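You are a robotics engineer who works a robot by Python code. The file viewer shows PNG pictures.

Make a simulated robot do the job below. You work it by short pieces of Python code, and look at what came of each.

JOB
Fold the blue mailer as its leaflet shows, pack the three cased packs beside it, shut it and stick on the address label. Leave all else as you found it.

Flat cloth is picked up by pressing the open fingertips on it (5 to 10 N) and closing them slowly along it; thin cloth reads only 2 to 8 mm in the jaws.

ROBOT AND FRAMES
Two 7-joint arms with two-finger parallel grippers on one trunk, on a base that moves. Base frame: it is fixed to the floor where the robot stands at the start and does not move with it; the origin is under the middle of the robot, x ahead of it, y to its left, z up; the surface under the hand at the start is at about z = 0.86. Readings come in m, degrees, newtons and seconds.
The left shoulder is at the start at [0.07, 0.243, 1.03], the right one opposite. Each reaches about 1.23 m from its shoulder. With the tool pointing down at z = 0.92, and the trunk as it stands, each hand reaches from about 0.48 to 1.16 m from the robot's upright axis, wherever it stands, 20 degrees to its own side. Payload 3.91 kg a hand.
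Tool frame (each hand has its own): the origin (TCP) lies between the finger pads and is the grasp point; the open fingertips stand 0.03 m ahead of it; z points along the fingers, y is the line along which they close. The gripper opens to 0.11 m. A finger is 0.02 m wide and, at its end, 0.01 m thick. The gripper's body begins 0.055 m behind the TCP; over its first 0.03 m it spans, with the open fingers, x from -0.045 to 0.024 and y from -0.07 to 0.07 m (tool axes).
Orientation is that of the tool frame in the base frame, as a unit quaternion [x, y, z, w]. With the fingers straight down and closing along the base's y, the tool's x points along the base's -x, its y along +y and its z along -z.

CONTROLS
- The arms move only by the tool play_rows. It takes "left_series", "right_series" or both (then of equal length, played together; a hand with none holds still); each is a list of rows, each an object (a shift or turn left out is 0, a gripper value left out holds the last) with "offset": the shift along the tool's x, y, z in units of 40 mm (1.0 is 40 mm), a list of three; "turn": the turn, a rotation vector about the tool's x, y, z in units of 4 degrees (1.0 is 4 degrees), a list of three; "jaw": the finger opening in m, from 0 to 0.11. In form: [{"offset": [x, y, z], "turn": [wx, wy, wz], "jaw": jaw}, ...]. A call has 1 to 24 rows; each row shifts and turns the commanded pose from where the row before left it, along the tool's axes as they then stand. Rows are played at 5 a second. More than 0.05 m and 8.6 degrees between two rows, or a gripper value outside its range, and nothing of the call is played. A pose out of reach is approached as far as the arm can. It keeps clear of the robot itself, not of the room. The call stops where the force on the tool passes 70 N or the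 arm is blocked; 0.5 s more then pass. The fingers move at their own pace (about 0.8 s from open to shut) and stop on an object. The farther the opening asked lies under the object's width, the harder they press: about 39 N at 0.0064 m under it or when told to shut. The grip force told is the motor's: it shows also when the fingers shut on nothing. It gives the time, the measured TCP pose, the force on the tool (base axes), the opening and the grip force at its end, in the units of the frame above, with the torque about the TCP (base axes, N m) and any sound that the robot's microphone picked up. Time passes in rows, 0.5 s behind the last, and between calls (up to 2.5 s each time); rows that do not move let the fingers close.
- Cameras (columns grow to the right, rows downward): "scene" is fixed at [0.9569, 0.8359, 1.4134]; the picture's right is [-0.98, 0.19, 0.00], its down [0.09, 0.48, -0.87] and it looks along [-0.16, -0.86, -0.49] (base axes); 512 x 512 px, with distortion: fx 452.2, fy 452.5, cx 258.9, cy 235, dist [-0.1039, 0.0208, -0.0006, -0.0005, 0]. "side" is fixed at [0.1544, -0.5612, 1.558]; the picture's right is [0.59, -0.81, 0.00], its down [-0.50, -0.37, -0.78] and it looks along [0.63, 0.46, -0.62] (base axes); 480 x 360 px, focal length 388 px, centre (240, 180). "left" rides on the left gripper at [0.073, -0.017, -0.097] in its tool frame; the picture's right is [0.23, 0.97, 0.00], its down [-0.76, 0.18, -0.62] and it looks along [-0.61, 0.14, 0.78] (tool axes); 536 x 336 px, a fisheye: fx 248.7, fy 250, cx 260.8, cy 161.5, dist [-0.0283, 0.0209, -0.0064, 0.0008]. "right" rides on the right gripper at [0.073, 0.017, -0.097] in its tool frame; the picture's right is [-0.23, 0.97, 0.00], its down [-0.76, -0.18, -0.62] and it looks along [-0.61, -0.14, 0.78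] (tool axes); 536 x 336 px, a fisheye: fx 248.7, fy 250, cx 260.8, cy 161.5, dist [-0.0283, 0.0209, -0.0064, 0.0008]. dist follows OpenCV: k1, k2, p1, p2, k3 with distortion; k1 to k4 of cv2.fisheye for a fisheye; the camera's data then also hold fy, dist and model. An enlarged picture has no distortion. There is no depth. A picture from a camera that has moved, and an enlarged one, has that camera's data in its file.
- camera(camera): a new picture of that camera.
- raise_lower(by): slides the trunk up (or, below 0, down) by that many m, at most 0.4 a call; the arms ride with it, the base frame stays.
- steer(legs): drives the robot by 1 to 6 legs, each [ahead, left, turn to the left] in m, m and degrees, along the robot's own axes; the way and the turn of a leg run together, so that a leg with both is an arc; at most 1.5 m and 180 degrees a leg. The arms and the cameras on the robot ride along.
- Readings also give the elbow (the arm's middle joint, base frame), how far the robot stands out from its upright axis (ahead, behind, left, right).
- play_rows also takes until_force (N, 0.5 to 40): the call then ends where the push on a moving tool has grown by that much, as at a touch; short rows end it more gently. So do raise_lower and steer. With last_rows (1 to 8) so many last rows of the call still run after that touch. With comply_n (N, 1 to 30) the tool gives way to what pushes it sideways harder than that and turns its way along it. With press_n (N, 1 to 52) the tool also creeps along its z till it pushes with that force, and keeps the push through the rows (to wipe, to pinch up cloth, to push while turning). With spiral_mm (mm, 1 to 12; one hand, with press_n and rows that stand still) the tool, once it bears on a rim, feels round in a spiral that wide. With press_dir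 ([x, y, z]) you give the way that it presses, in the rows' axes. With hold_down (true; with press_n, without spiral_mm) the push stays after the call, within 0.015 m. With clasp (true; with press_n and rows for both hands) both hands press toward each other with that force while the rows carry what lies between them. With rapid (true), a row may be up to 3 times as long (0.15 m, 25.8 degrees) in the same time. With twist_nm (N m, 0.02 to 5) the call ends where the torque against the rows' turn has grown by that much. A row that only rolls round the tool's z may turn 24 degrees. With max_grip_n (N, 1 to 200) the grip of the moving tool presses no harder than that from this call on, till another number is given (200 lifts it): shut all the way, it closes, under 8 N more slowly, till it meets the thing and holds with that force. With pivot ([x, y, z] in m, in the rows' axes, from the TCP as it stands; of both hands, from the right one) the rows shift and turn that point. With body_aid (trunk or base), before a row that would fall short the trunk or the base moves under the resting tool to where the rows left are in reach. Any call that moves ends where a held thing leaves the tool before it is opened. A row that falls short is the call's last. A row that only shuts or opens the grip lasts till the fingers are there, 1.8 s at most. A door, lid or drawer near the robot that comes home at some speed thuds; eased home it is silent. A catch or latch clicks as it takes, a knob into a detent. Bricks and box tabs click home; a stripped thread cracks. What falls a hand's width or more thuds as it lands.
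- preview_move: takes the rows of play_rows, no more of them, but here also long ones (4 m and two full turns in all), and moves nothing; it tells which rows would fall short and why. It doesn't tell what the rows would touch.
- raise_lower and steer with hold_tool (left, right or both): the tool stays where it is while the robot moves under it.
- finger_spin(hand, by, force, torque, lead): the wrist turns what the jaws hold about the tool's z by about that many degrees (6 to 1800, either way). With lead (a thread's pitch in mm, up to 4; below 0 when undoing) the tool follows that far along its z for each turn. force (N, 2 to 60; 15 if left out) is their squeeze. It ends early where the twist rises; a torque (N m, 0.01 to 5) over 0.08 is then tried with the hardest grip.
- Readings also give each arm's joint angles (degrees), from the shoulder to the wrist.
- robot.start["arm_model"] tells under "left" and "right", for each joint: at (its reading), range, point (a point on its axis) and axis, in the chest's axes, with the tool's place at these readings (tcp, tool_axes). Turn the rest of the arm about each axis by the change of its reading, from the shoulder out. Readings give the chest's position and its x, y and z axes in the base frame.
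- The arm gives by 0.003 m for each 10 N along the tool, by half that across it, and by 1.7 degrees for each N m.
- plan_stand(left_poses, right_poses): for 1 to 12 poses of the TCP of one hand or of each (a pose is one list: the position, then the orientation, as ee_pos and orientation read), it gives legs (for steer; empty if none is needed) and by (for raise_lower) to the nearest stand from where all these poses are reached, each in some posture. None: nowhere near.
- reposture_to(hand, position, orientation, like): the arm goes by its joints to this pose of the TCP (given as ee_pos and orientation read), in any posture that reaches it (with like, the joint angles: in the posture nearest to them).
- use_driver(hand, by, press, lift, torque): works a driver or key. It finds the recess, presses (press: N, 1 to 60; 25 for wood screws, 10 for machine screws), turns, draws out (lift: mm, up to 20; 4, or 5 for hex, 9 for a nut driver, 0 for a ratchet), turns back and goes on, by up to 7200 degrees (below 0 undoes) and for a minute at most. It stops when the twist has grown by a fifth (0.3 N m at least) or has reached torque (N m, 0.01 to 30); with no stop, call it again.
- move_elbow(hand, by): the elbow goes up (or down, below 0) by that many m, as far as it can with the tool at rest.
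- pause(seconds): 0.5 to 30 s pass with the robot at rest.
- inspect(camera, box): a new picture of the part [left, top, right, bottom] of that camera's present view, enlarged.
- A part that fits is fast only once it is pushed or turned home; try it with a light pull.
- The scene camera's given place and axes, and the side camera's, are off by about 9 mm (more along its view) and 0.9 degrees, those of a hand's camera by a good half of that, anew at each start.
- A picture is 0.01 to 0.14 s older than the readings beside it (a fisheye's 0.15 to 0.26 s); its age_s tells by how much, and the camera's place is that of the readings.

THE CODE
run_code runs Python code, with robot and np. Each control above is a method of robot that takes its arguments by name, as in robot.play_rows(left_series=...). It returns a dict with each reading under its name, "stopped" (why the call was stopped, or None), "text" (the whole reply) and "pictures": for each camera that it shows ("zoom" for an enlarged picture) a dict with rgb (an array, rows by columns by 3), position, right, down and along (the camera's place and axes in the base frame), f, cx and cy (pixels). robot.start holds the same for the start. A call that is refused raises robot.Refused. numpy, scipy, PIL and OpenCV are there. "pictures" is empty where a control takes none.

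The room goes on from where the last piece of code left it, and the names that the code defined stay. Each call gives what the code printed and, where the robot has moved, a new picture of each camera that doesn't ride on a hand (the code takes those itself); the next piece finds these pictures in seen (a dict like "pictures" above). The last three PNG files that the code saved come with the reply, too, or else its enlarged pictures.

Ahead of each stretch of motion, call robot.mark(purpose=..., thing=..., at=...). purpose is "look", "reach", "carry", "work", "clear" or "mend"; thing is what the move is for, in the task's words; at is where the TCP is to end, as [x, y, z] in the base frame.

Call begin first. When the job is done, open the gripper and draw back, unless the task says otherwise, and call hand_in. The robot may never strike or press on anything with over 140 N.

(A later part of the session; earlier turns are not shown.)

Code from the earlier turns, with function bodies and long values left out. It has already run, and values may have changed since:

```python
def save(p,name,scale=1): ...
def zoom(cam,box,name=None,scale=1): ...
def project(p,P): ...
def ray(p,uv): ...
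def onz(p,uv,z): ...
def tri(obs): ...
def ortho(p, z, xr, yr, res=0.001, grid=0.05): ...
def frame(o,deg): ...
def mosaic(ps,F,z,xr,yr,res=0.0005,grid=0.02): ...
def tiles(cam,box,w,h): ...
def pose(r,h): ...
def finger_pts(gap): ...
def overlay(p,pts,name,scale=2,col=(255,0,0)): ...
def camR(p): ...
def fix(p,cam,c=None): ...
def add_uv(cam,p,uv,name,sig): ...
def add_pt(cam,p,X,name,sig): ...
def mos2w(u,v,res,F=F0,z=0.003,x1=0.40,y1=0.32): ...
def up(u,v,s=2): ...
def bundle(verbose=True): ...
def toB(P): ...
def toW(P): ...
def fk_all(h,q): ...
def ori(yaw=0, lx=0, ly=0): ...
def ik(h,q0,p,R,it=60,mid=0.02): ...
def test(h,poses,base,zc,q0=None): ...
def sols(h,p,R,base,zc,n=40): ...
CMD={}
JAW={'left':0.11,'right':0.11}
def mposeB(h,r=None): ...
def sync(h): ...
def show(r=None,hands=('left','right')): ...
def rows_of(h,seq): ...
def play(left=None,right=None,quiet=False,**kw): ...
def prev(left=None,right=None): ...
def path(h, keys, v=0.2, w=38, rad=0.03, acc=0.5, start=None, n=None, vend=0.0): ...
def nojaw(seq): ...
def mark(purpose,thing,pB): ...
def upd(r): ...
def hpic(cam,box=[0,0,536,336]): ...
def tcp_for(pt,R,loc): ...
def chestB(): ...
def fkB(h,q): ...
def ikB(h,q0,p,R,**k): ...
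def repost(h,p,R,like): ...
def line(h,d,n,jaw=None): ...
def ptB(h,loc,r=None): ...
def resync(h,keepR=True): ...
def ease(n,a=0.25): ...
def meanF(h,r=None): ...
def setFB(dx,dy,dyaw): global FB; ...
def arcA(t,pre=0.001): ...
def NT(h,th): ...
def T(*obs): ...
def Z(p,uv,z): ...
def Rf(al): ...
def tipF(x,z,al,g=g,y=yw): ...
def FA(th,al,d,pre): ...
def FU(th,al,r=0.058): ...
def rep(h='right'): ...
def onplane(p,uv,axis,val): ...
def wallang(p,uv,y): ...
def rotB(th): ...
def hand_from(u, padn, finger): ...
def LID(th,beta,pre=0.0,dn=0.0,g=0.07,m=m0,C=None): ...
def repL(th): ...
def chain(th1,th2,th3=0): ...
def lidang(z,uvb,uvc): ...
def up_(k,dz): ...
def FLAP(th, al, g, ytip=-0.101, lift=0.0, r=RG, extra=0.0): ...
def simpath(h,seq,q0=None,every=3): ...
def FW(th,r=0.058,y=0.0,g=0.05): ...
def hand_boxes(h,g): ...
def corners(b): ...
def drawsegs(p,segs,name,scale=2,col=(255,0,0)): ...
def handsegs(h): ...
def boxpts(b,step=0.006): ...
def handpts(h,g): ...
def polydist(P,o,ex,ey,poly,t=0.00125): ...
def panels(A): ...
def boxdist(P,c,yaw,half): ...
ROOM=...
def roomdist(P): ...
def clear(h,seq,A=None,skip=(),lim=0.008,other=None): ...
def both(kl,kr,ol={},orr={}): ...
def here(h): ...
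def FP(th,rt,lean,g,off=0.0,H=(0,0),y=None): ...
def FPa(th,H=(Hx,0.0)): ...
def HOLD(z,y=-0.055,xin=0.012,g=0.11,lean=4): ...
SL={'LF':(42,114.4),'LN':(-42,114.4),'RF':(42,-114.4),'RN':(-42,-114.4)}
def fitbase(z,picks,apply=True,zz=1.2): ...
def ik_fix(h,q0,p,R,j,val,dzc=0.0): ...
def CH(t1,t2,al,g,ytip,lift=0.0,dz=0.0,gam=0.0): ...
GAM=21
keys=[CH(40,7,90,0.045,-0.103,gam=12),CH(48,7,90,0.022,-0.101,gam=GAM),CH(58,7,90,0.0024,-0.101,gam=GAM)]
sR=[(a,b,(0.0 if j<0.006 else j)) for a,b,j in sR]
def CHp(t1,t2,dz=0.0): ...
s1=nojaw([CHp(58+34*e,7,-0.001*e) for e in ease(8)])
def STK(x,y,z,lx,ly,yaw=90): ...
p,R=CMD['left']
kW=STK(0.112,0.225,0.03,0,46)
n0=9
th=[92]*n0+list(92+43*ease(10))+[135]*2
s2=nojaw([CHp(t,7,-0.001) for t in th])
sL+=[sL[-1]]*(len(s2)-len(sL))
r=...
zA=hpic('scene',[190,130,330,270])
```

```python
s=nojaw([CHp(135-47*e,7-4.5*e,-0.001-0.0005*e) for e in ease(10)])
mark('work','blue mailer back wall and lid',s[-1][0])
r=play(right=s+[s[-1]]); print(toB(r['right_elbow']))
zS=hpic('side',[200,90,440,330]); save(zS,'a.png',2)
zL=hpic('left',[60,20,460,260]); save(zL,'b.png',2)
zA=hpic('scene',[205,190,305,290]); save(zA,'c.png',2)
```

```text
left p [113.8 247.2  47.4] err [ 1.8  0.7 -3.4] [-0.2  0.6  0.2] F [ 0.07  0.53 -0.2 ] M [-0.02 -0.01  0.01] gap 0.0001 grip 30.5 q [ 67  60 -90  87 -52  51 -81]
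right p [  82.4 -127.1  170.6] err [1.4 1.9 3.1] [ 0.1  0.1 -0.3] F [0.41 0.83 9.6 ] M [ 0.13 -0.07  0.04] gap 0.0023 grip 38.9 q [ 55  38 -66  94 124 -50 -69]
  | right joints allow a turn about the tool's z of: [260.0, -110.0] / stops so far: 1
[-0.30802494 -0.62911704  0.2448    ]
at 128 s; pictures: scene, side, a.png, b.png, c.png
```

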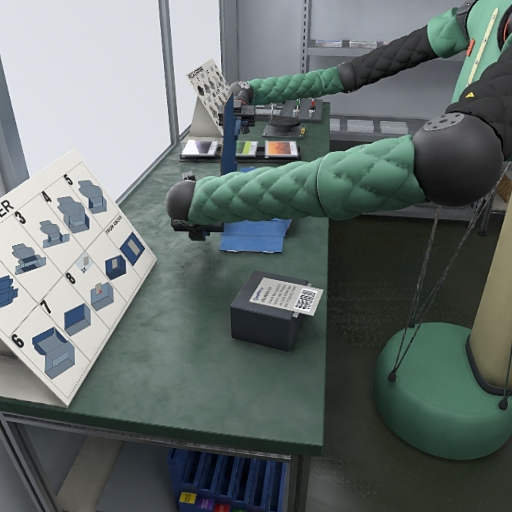

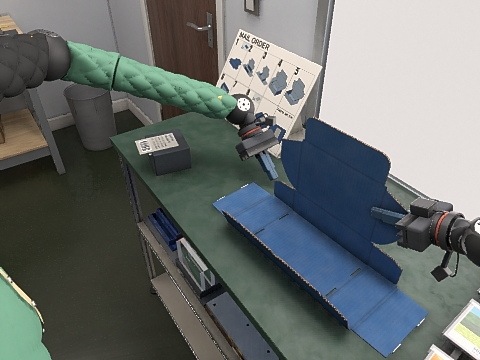

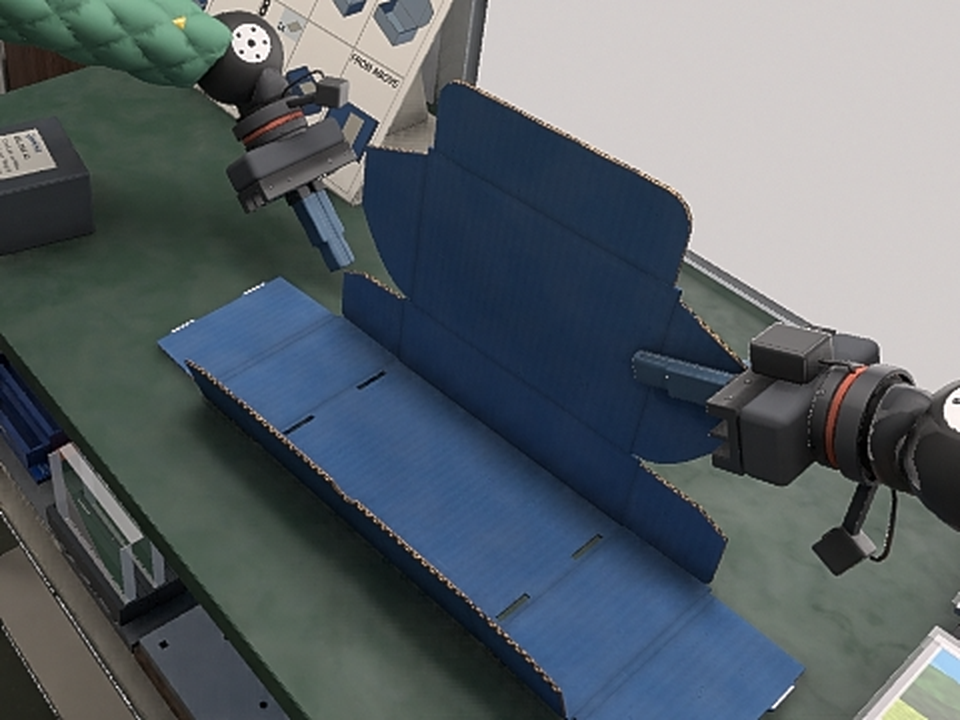

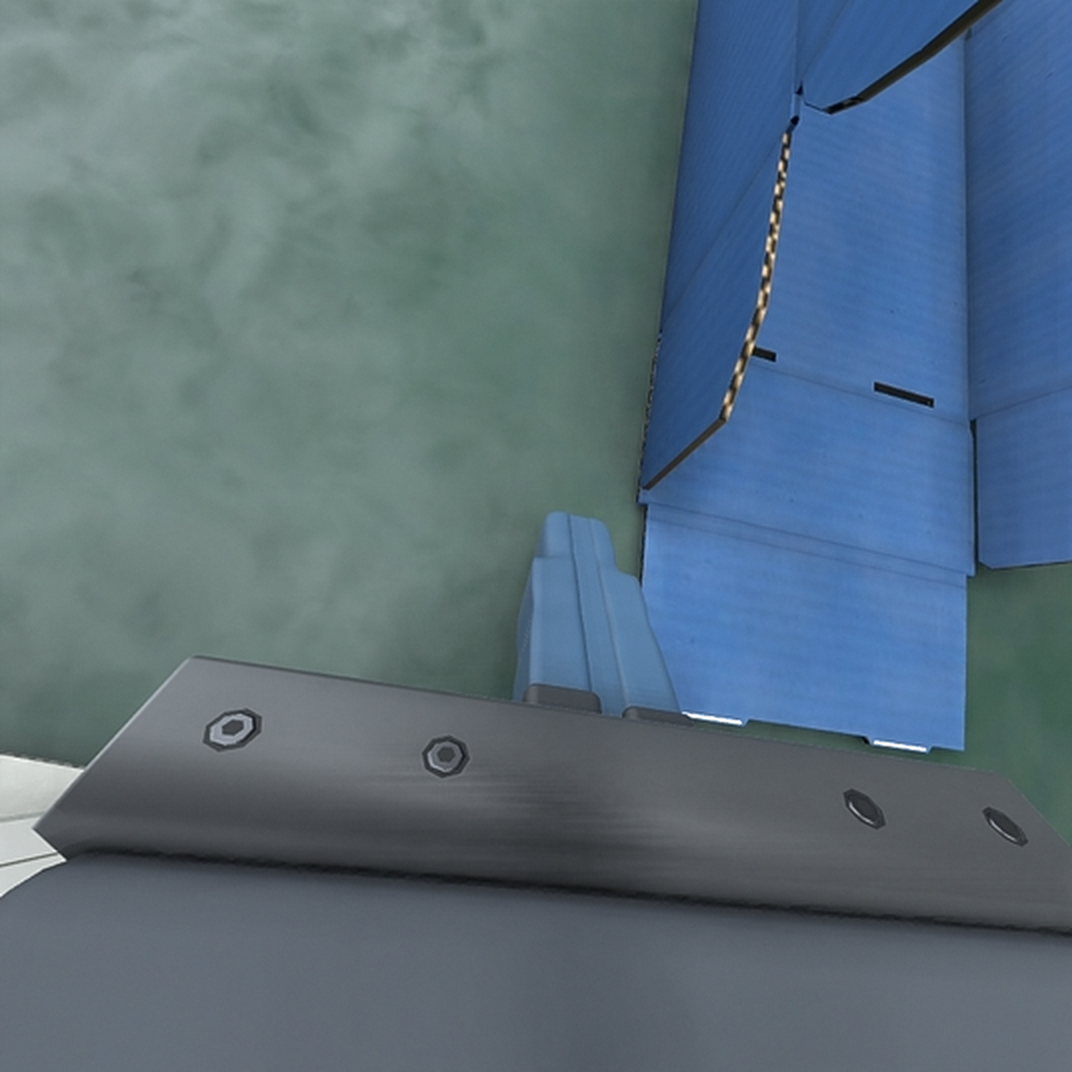

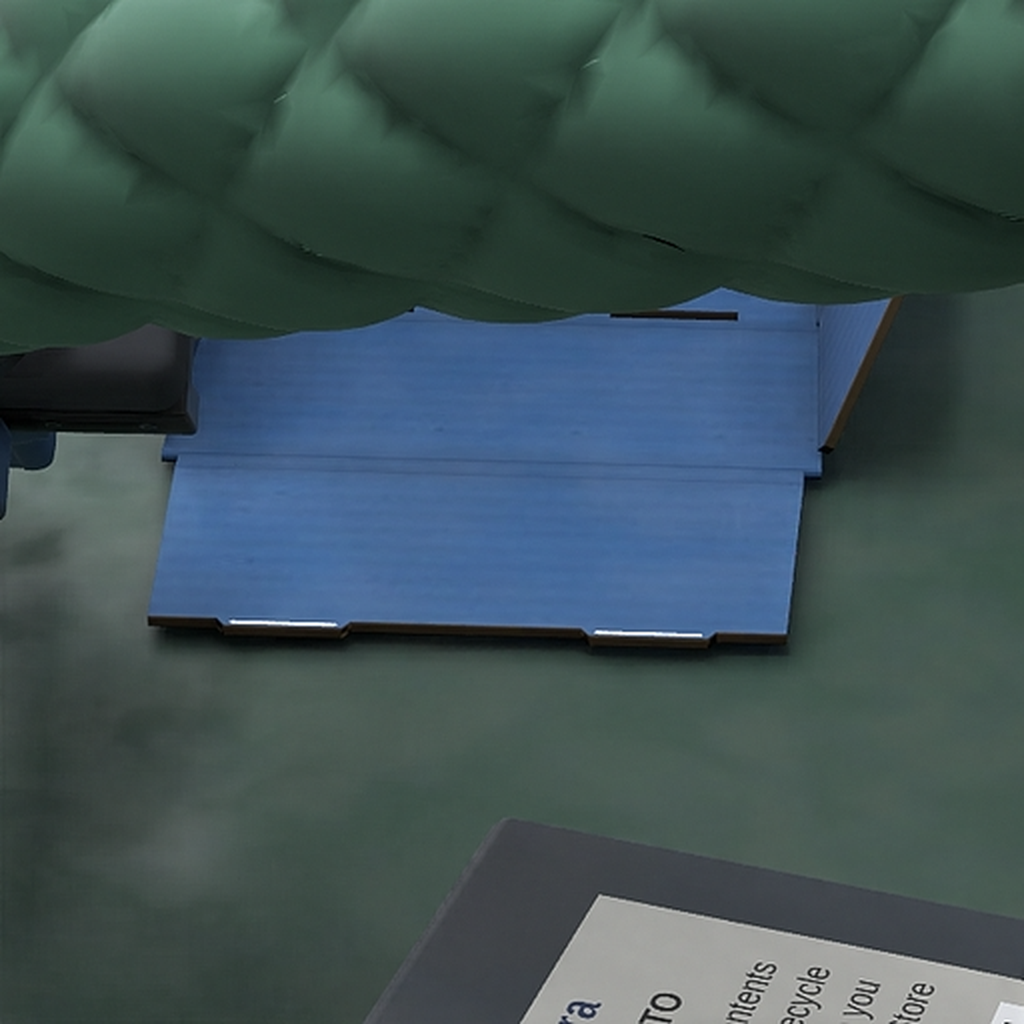

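```python
fitbase(zS,{'LF':(371,379),'LN':(299,424),'RF':(587,547),'RN':(513,606)})
def modelsegs(A):
    out=[]
    for k,(o,ex,ey,poly) in panels(A).items():
        P=[o+ex*a/1000+ey*b/1000 for a,b in poly]; out+=list(zip(P,P[1:]+P[:1]))
    return out
ANG={'f':74,'b':88,'lid':2.5}
drawsegs(zS,modelsegs(ANG),'a.png')
def earpt(front,sy,psi,rho,off,wall):
    # point on the ear's pushed side, low down, for ear angle psi; off = stand-off behind the ear
    A=dict(ANG); nm='f' if front else 'b'; sn='l' if sy>0 else 'r'; A[nm]=wall; A[nm+sn]=psi
    o,ex,ey,_=panels(A)['ear'+nm+sn]; A[nm+sn]=psi+90; n=panels(A)['ear'+nm+sn][1]
    return o+ex*rho+ey*0.012-n*off
def interp(x,tab): 
    tab=np.array(tab,float); return [np.interp(x,tab[:,0],tab[:,i]) for i in range(1,tab.shape[1])]
LEANB=[(-30,0,46),(30,0,46),(60,-6,40),(90,-16,24),(120,-24,8),(150,-26,0)]
def rearL(psi,rho=0.054):
    c=earpt(False,1,psi,rho,0.0135,88); lx,ly=interp(psi,LEANB); return STK(c[0],c[1],0.016,lx,ly)
JAW['left']=0.0
ps=[-8,0,15,30,45,60,75,90,105,120,135,150]
seq=[rearL(p) for p in ps]
for p,k in zip(ps,seq):
    print(p,np.round((k[0]+k[1]@[0,0,0.03])*1000),end=' '); clear('left',[k],dict(ANG,bl=max(p,0)),lim=0.010,skip=('table','outl','base','inl'))
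```

```text
shift [7.2 2.5] -0.05 res 1.7
-8 [101. 170.  16.] clear left {'earbl/fing': (np.float64(3.2), 0), 'earbl/tip': (np.float64(8.6), 0)}
0 [ 93. 172.  16.] clear left {'earbl/fing': (np.float64(-0.3), 0), 'earbl/tip': (np.float64(1.3), 0)}
15 [ 79. 174.  16.] clear left {'earbl/fing': (np.float64(-0.5), 0), 'earbl/tip': (np.float64(0.4), 0)}
30 [ 64. 172.  16.] clear left {'earbl/fing': (np.float64(3.6), 0), 'earbl/tip': (np.float64(-0.2), 0)}
45 [ 51. 166.  16.] clear left {'dustl/cam': (np.float64(5.0), 0), 'earbl/fing': (np.float64(6.2), 0), 'earbl/tip': (np.float64(-0.5), 0)}
60 [ 40. 157.  16.] clear left {'earbl/fing': (np.float64(9.1), 0), 'earbl/tip': (np.float64(0.0), 0)}
75 [ 31. 145.  16.] clear left {'earbl/fing': (np.float64(9.8), 0), 'earbl/tip': (np.float64(0.8), 0)}
90 [ 26. 132.  16.] clear left {'earbl/tip': (np.float64(2.5), 0)}
105 [ 24. 117.  16.] clear left {'earbl/fing': (np.float64(8.2), 0), 'earbl/tip': (np.float64(1.2), 0)}
120 [ 26. 103.  16.] clear left {'earbl/fing': (np.float64(5.0), 0), 'earbl/tip': (np.float64(-0.4), 0)}
135 [32. 89. 16.] clear left {'earbl/fing': (np.float64(4.6), 0), 'earbl/tip': (np.float64(-0.8), 0)}
150 [41. 78. 16.] clear left {'earbl/fing': (np.float64(5.5), 0), 'earbl/tip': (np.float64(-0.3), 0)}
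at 128 s; pictures: a.png
```

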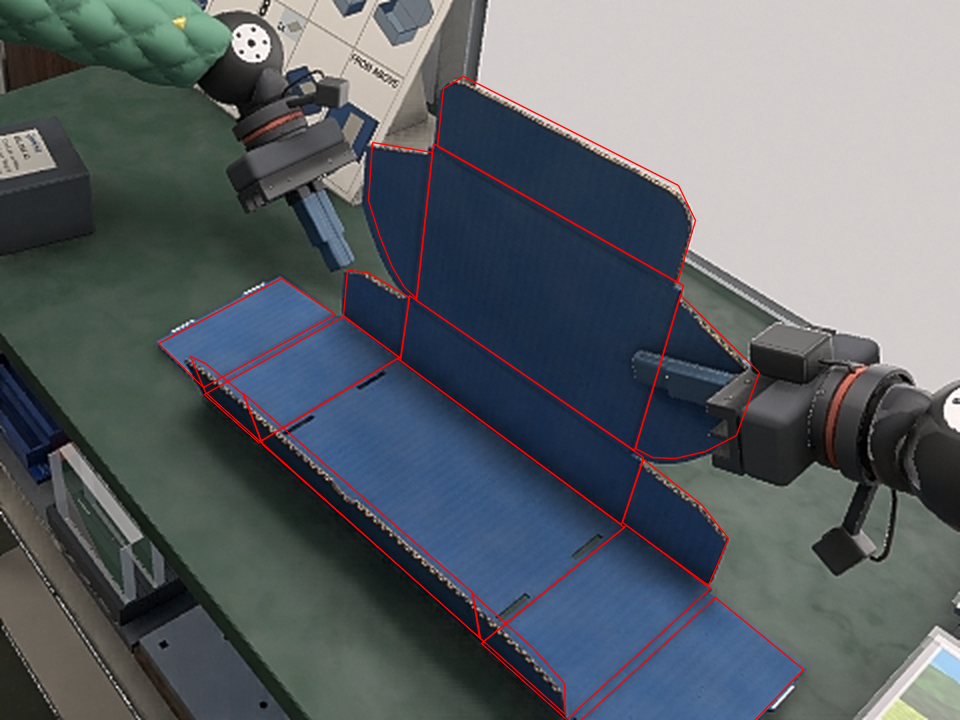

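```python
LEANB=[(-30,0,47),(30,-1,48),(45,-5,47),(60,-10,42),(90,-18,24),(120,-24,8),(150,-26,0)]
ANG={'f':74,'b':87,'lid':3}
def rearL(psi,rho=0.054):
    c=earpt(False,1,psi,rho,0.0135,87); lx,ly=interp(psi,LEANB); return STK(c[0],c[1],0.018,lx,ly)
kR=CHp(86.5,3,-0.0004)
ps=[-10,5,20,35,50,65,80,95,110,125]
sL=nojaw(path('left',[STK(0.108,0.185,0.02,0,47)]+[rearL(p) for p in ps],v=0.11,w=34,rad=0.008))
sR=nojaw(path('right',[kR],n=5))
clear('left',sL,ANG,lim=0.007,skip=('earbl',),other=sR); prev(left=sL); print(len(sL))
mark('work','blue mailer left rear ear',sL[-1][0])
r=play(left=sL,right=sR); print(toB(r['left_elbow']))
r=play(left=nojaw([rearL(p) for p in (131,137,143,149,155)]),until_force=3)
zS=hpic('side',[230,130,350,250]); save(zS,'a.png',2)
```

```text
clear left {}
preview: every row is in reach
14
left p [ 16.8 101.5  43.8] err [ 1.1  0.  -1.3] [-0.1  0.3  0. ] F [ 0.29  0.49 -0.1 ] M [ 0.07 -0.    0.04] gap 0.0001 grip 30.5 q [  79   51 -108  116 -134   58   -5]
right p [  84.6 -128.2  170.3] err [-0.   0.8  1.8] [-0.5  0.3  0.1] F [ 0.58 -0.26  4.7 ] M [-0.1  -0.03  0.13] gap 0.0023 grip 39.0 q [ 56  37 -66  92 124 -51 -68]
  | left joints allow a turn about the tool's z of: [190.0, -230.0] / right joints allow a turn about the tool's z of: [260.0, -110.0] / stops so far: 1
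[-0.23263463  0.55346589  0.4097    ]
left p [33.9 73.7 42.3] err [ 2.1 -1.1 -2.7] [-0.2  0.3 -0.3] F [-0.22  0.46  1.4 ] M [-0.01 -0.01 -0.03] gap 0.0001 grip 29.9 q [  80   46 -109  113 -136   66   -3]
right p [  84.6 -128.6  170.4] err [-0.1  0.4  1.9] [-0.5  0.3 -0.2] F [0.29 0.49 4.  ] M [-0.11  0.08  0.  ] gap 0.0023 grip 39.2 q [ 56  37 -66  92 124 -51 -68]
  | left joints allow a turn about the tool's z of: [190.0, -220.0] / stops so far: 1
at 133 s; pictures: scene, side, a.png
```

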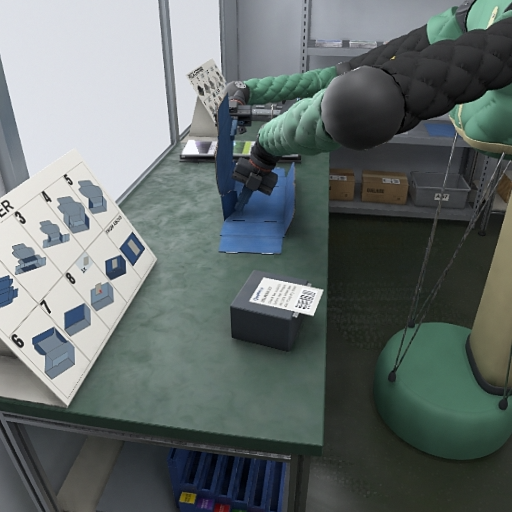

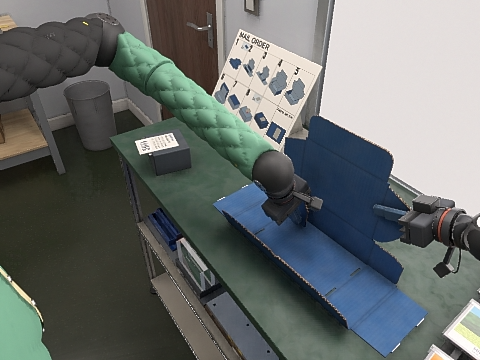

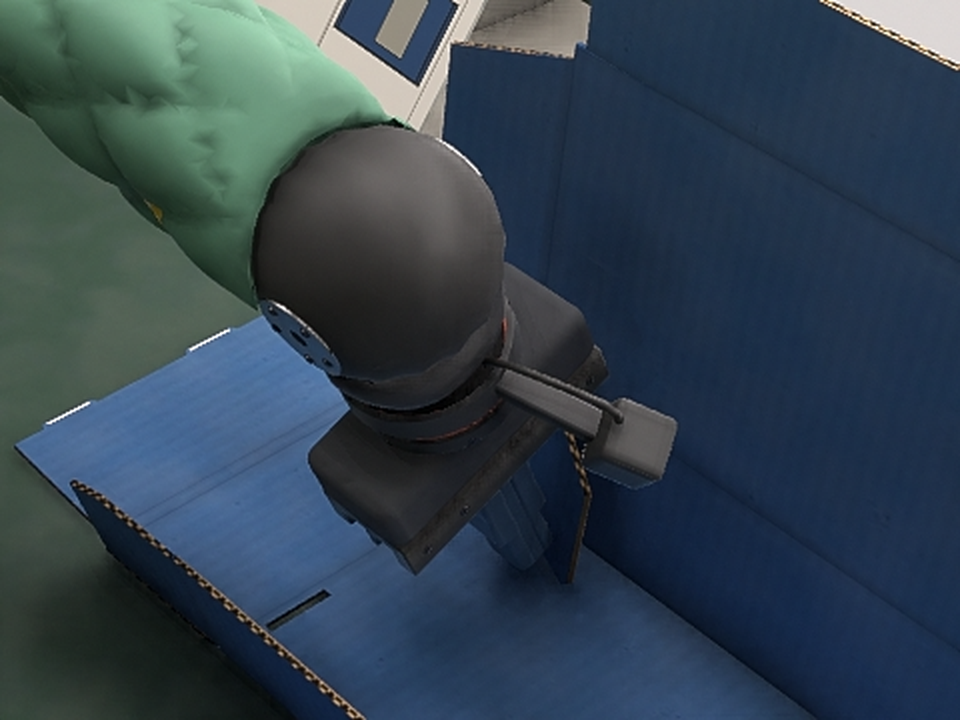

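```python
X=Z(zS,(571,583),4); print(X,np.degrees(np.arctan2(79.3-X[0],X[1]-118)))
def frontS(psi,sy=1,rho=0.054,yaw=90,z=0.016):
    wall=np.interp(psi,[-10,20,70,110,160],[74,86,80,72,70])
    c=earpt(True,sy,psi,rho,0.0135,wall)
    lx,ly=interp(psi,[(-30,-14,10),(20,-8,10),(60,-3,10),(100,0,6),(130,2,0),(165,0,0)]); return STK(c[0],c[1],z,lx,sy*ly,yaw)
back=[rearL(p) for p in (140,120,100,80,62)]
mid=[STK(0.02,0.20,0.022,-10,30),STK(-0.06,0.222,0.022,-12,18),STK(-0.108,0.215,0.02,-14,12),frontS(-16)]
ps=[0,15,30,45,60,75,90,105,120,135,147,157]
for p in ps:
    k=frontS(p); print(p,np.round((k[0]+k[1]@[0,0,0.03])*1000),end=' '); clear('left',[k],dict(ANG,bl=80,fl=p,f=np.interp(p,[-10,20,70,110,160],[74,86,80,72,70])),lim=0.006,skip=('table','outl','base','inl'))
s1=nojaw(path('left',back+mid,v=0.15,w=36,rad=0.015)); clear('left',s1,ANG,lim=0.008,skip=('earbl',)); print(len(s1))
```

```text
[54.3 51.4  4. ] 159.4251012833961
0 [-95. 172.  16.] clear left {'earfl/fing': (np.float64(-1.2), 0), 'earfl/tip': (np.float64(0.0), 0)}
15 [-80. 174.  16.] clear left {'earfl/fing': (np.float64(-1.2), 0), 'earfl/tip': (np.float64(-0.3), 0)}
30 [-65. 172.  16.] clear left {'earfl/fing': (np.float64(-1.2), 0), 'earfl/tip': (np.float64(-1.1), 0)}
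45 [-52. 166.  16.] clear left {'earfl/fing': (np.float64(-1.0), 0), 'earfl/tip': (np.float64(-1.2), 0)}
60 [-42. 157.  16.] clear left {'earfl/fing': (np.float64(-1.2), 0), 'earfl/tip': (np.float64(-1.1), 0)}
75 [-34. 145.  16.] clear left {'earfl/fing': (np.float64(0.7), 0), 'earfl/tip': (np.float64(0.4), 0)}
90 [-30. 132.  16.] clear left {'earfl/fing': (np.float64(4.4), 0), 'earfl/tip': (np.float64(2.3), 0)}
105 [-30. 117.  16.] clear left {'earfl/fing': (np.float64(1.1), 0), 'earfl/tip': (np.float64(-0.7), 0)}
120 [-32. 103.  16.] clear left {'earfl/fing': (np.float64(-1.2), 0), 'earfl/tip': (np.float64(-0.9), 0)}
135 [-38.  89.  16.] clear left {'earfl/fing': (np.float64(-0.8), 0), 'earfl/tip': (np.float64(-1.2), 0)}
147 [-45.  80.  16.] clear left {'earfl/fing': (np.float64(-0.8), 0), 'earfl/tip': (np.float64(-1.1), 0)}
157 [-52.  74.  16.] clear left {'earfl/fing': (np.float64(0.8), 0), 'earfl/tip': (np.float64(-1.2), 0)}
clear left {'earfl/fing': (np.float64(5.4), 16)}
17
at 133 s; pictures: none, as the robot has not moved
```

```python
mark('reach','blue mailer left front ear',s1[-1][0])
r=play(left=s1)
zS=hpic('side',[230,130,350,250]); save(zS,'a.png',2)
s2=nojaw(path('left',[frontS(p) for p in ps],v=0.10,w=36,rad=0.008))
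mark('work','blue mailer left front ear',s2[-1][0])
if not r['stopped']:
    r=play(left=s2+s2[-1:])
    zS2=hpic('side',[200,150,340,290]); save(zS2,'b.png',2)
    zA=hpic('scene',[215,165,315,265]); save(zA,'c.png',2)
```

```text
left p [-114.6  172.3   44.2] err [ 1.2  0.9 -0.7] [-0.3  0.3 -0.2] F [ 0.61 -0.36  0.4 ] M [-0.04 -0.    0.02] gap 0.0001 grip 29.9 q [  81   64 -114  128 -124   55  -11]
right p [  85.  -126.4  170.8] err [0.4 2.6 2.3] [-0.3  0.3 -0.2] F [0.65 0.27 5.3 ] M [-0.09 -0.03 -0.02] gap 0.0023 grip 38.8 q [ 56  37 -66  92 124 -51 -68]
  | left joints allow a turn about the tool's z of: [170.0, -190.0] / stops so far: 1
left p [-50.7  73.6  44.4] err [ 0.9  0.  -1.6] [ 0.1  0.6 -0. ] F [ 0.5   1.27 -0.4 ] M [ 0.03 -0.   -0.01] gap 0.0001 grip 30.6 q [  86   45 -114  114 -104   68  -12]
right p [  84.9 -127.5  171.7] err [0.3 1.5 3.2] [-0.   0.3  0. ] F [ 0.27 -0.24  6.2 ] M [-0.01  0.07  0.17] gap 0.0023 grip 38.4 q [ 56  37 -66  92 124 -51 -68]
  | left joints allow a turn about the tool's z of: [160.0, -190.0] / stops so far: 1
at 140 s; pictures: scene, side, a.png, b.png, c.png
```

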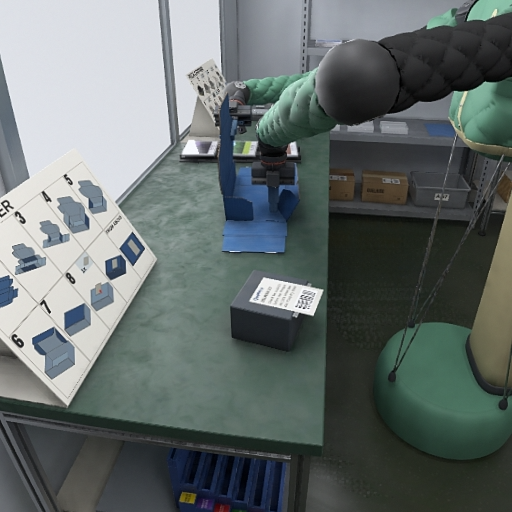

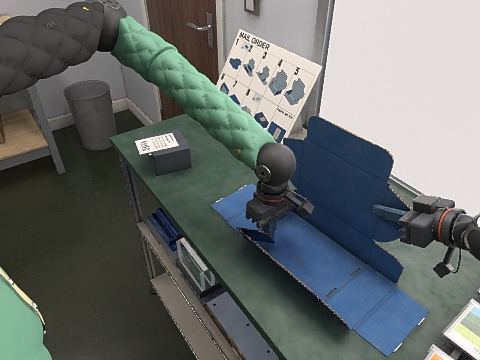

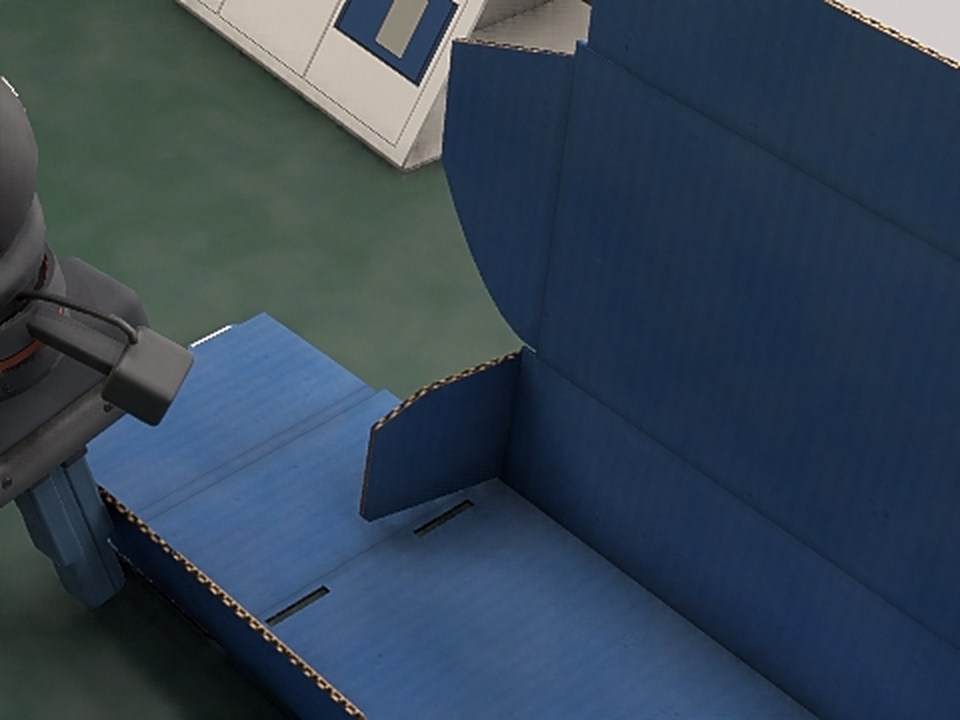

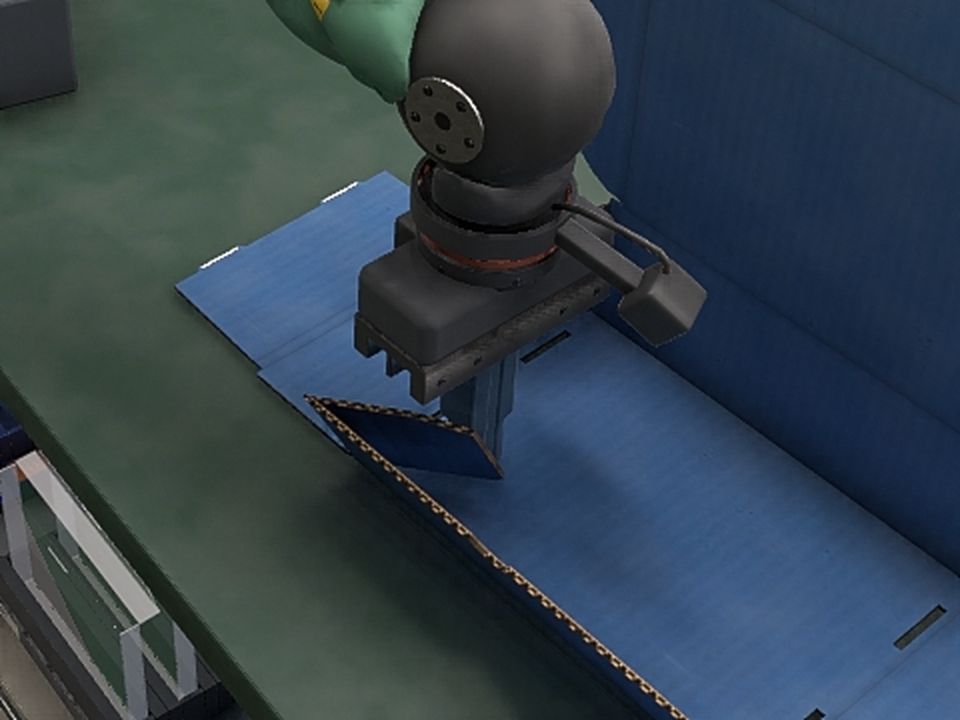

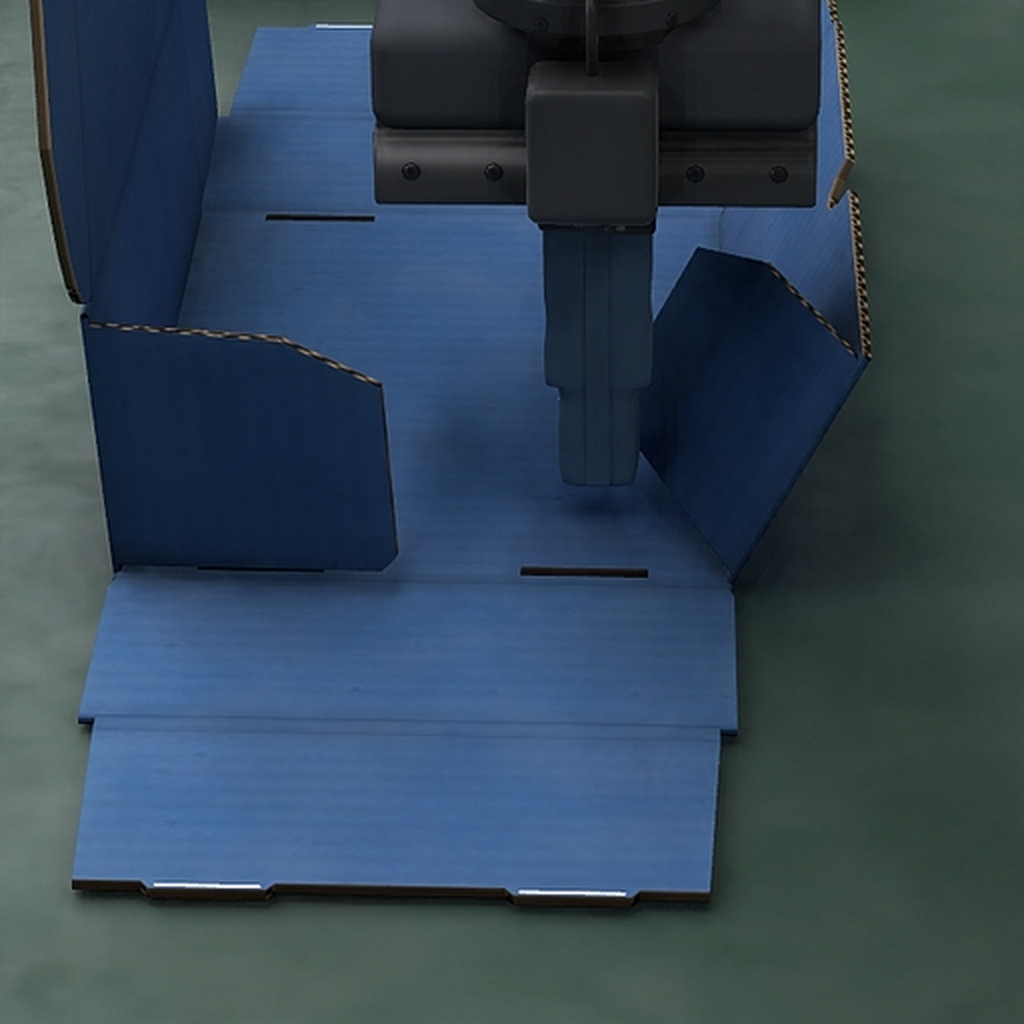

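```python
fitbase(zA,{'LN':(585,572),'RF':(320,217),(-73,271.6):(711,891),(73,271.6):(72,880)})
print(wallang(zA,(868,360),0.118))
print('rear ear tip',T((zA,(383,384)),(zS,(373,428))),'front ear tip',T((zA,(698,247)),(zS2,(473,432))))
```

```text
shift [-2.6 -3.7] 1.39 res 2.3
(array([-112.5,  118. ,   64.6]), np.float64(62.47726200065926), np.float64(0.07174639728374013))
rear ear tip (array([ 11. , 130.7,  63.6]), array([2.6, 2.6])) front ear tip (array([-70.5,  54.7,  66.6]), array([0.4, 0.4]))
at 140 s; pictures: none, as the robot has not moved
```

```python
ANG={'f':74,'b':88,'lid':2,'bl':80,'fl':77}
def EH(z,y=0.118,g=0.0,x=0.030,lean=-10,sy=1):
    R=ori(0,lean,0); return (tcp_for([x,sy*y,z],R,[0,0,0.03]),R,g)
back=[frontS(p) for p in (140,120,100,80,62)]
keys=back+[STK(-0.035,0.168,0.06,-4,8,yaw=70),(np.array([-0.005,0.135,0.125]),ori(18,-8,0),0.04),EH(0.08,0.124,0.04),EH(0.012,0.124,0.04)]
sL=path('left',keys,v=[0.12]*5+[0.16,0.16,0.16,0.12],w=38,rad=[0.01]*5+[0.03,0.025,0.015]); print(len(sL))
clear('left',sL[6:],ANG,lim=0.009,other=here('right')); prev(left=sL)
```

```text
21
clear left {'base/tip': (np.float64(8.7), 14), 'earfl/tip': (np.float64(7.0), 3), 'outl/tip': (np.float64(8.7), 14)}
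preview: every row is in reach
at 140 s; pictures: scene, side
```

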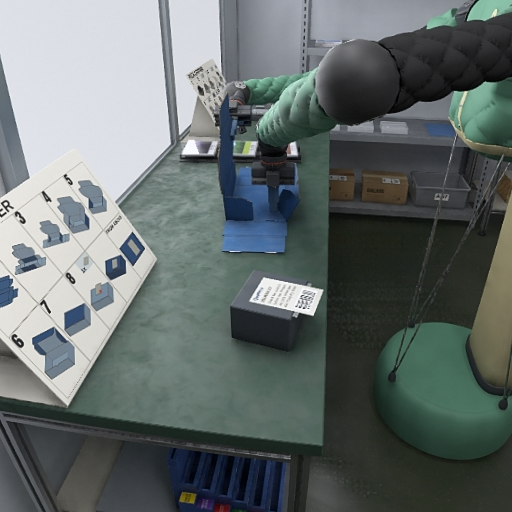

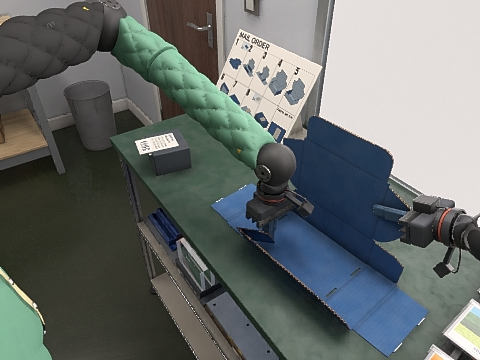

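```python
mark('reach','blue mailer left rear ear (hold)',keys[-1][0])
r=play(left=sL)
zS=hpic('side',[200,150,400,340]); save(zS,'a.png',2)
zA=hpic('scene',[215,165,315,265]); save(zA,'b.png',2)
zL=hpic('left',[100,20,420,240]); save(zL,'c.png',2)
```

```text
left p [ 26.8 122.7  39.1] err [ 2.  -1.3 -2.4] [-0.1  0.6 -0. ] F [-0.11  0.49  0.4 ] M [-0.01  0.03  0.02] gap 0.0398 grip 0.0 q [  90   46 -119  110 -112   60 -102]
right p [  84.4 -125.7  171.7] err [0.3 1.7 3.2] [-0.2  0.3  0. ] F [0.17 0.14 6.5 ] M [-0.1   0.04  0.01] gap 0.0023 grip 38.7 q [ 56  37 -66  92 124 -51 -69]
  | left joints allow a turn about the tool's z of: [70.0, -290.0] / stops so far: 1
at 144 s; pictures: scene, side, a.png, b.png, c.png
```

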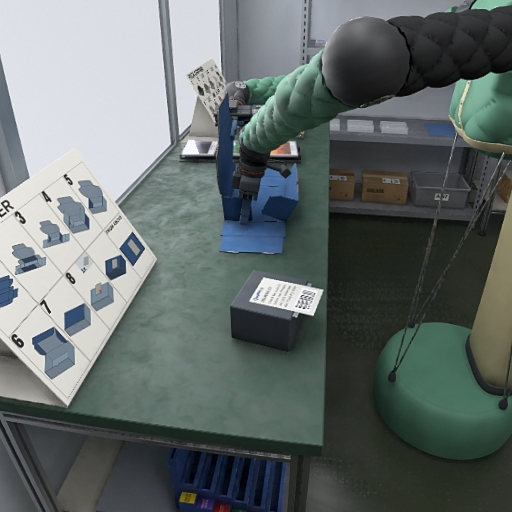

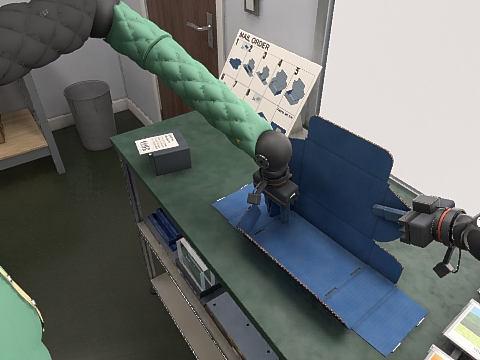

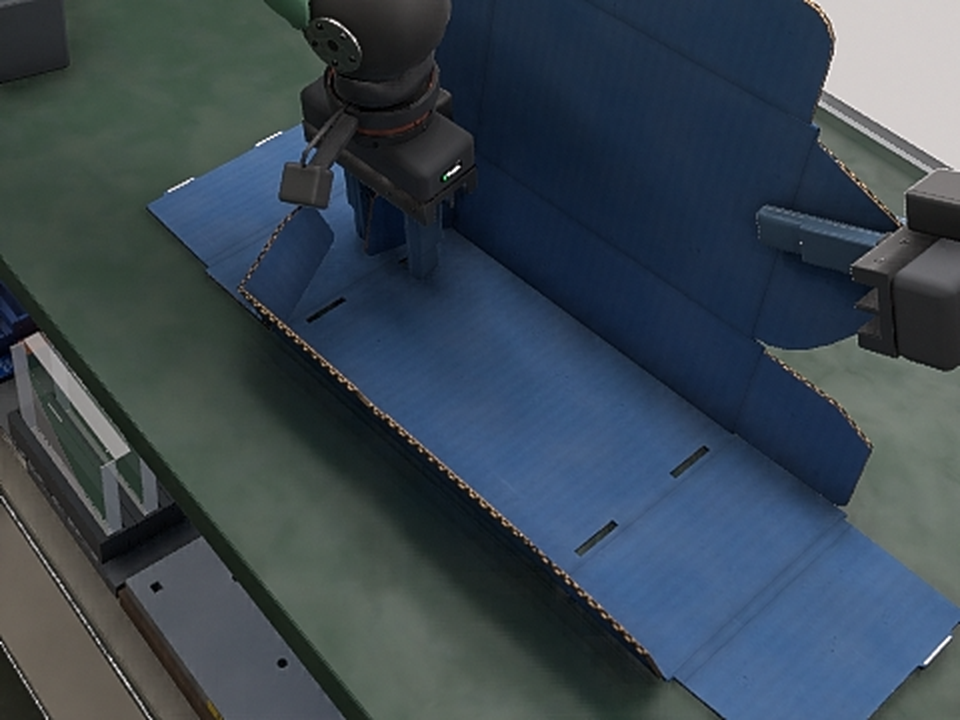

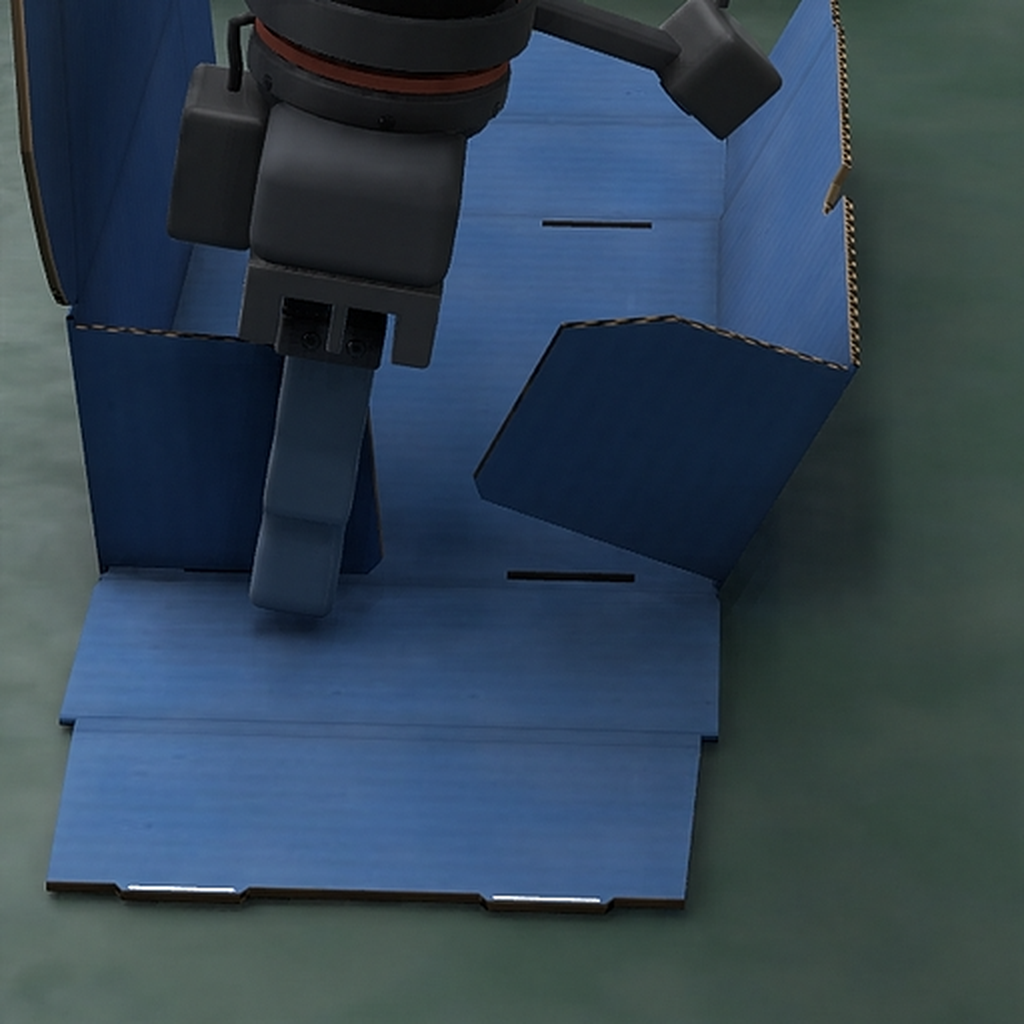

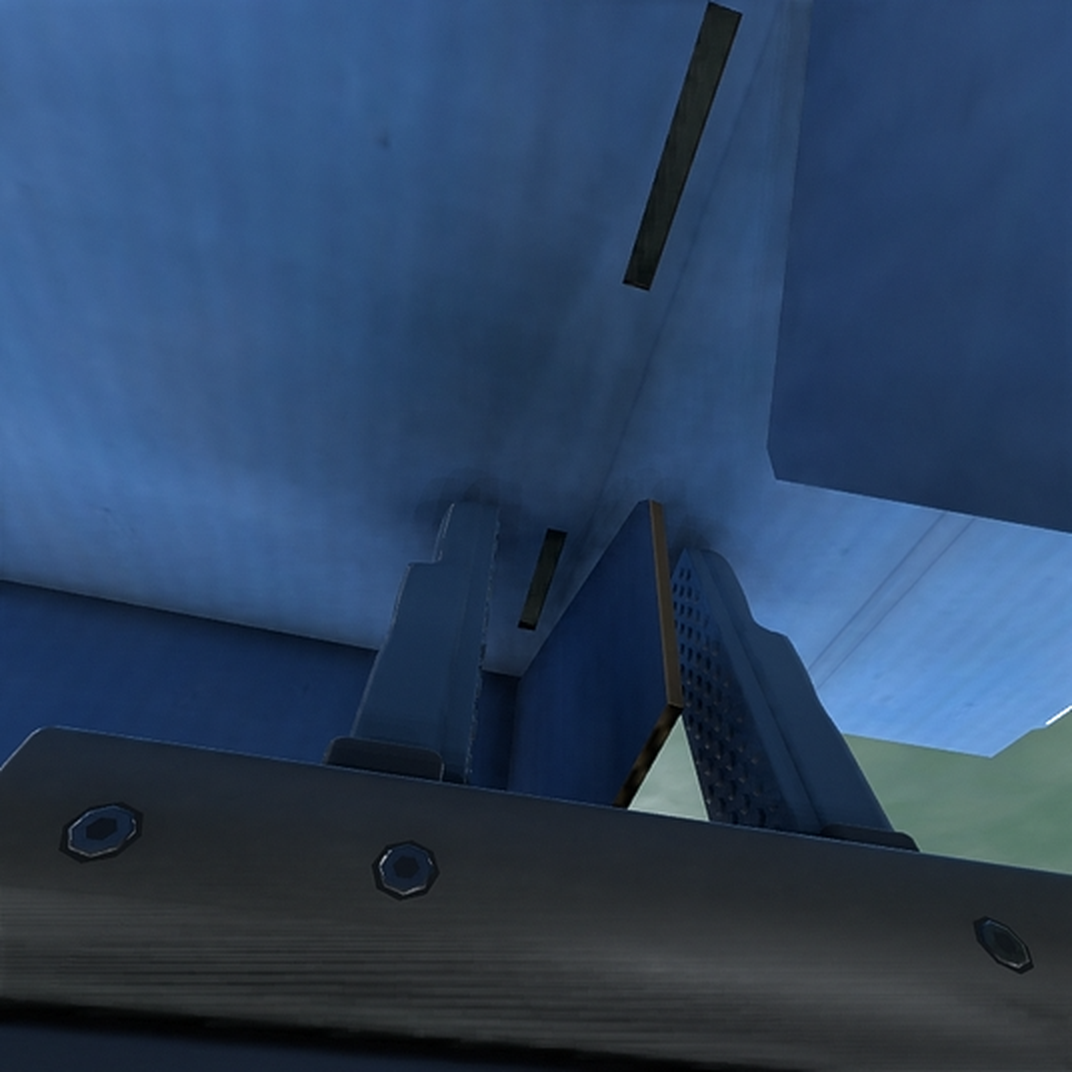

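```python
print(ROOM); print(LEANB, SL)
sc=robot.camera(camera='scene')['pictures']['scene']; sd=robot.camera(camera='side')['pictures']['side']
save(sc,'sc.png',2); save(sd,'sd.png',2)
print(project(fix(sc,'scene'),toW(np.array([[0,0,0.0],[-0.15,0.3,0],[0.3,-0.3,0]]))), project(fix(sd,'side'),toW(np.array([[0,0,0.0],[-0.15,0.3,0],[0.3,-0.3,0]]))))
show()
```

```text
{'D': ([-0.005, -0.402, 0.027], 7.5, [0.058, 0.081, 0.008]), 'H': ([0.139, -0.385, 0.027], 5, [0.058, 0.081, 0.008]), 'N': ([0.283, -0.369, 0.027], 7.5, [0.058, 0.081, 0.008]), 'rack': ([0.142, -0.389, 0.011], 6, [0.218, 0.078, 0.011]), 'disp': ([-0.085, 0.515, 0.0375], -12, [0.058, 0.058, 0.0375]), 'fixture': ([0.01, -0.7, 0.05], 0, [0.09, 0.075, 0.05])}
[(-30, 0, 47), (30, -1, 48), (45, -5, 47), (60, -10, 42), (90, -18, 24), (120, -24, 8), (150, -26, 0)] {'LF': (42, 114.4), 'LN': (-42, 114.4), 'RF': (42, -114.4), 'RN': (-42, -114.4)}
[[258.14318728 202.26641344]
 [318.09686034 260.09535745]
 [175.90219797 163.90755736]] [[305.20682623 252.20708174]
 [181.0611498  214.01373418]
 [492.38319364 263.37390616]]
left p [ 26.8 122.7  39.1] err [ 2.  -1.3 -2.4] [-0.1  0.6 -0. ] F [-0.11  0.49  0.4 ] M [-0.01  0.03  0.02] gap 0.0398 grip 0.0 q [  90   46 -119  110 -112   60 -102]
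right p [  84.4 -125.7  171.7] err [0.3 1.7 3.2] [-0.2  0.3  0. ] F [0.17 0.14 6.5 ] M [-0.1   0.04  0.01] gap 0.0023 grip 38.7 q [ 56  37 -66  92 124 -51 -69]
  | left joints allow a turn about the tool's z of: [70.0, -290.0] / stops so far: 1
at 144 s; pictures: sc.png, sd.png
```

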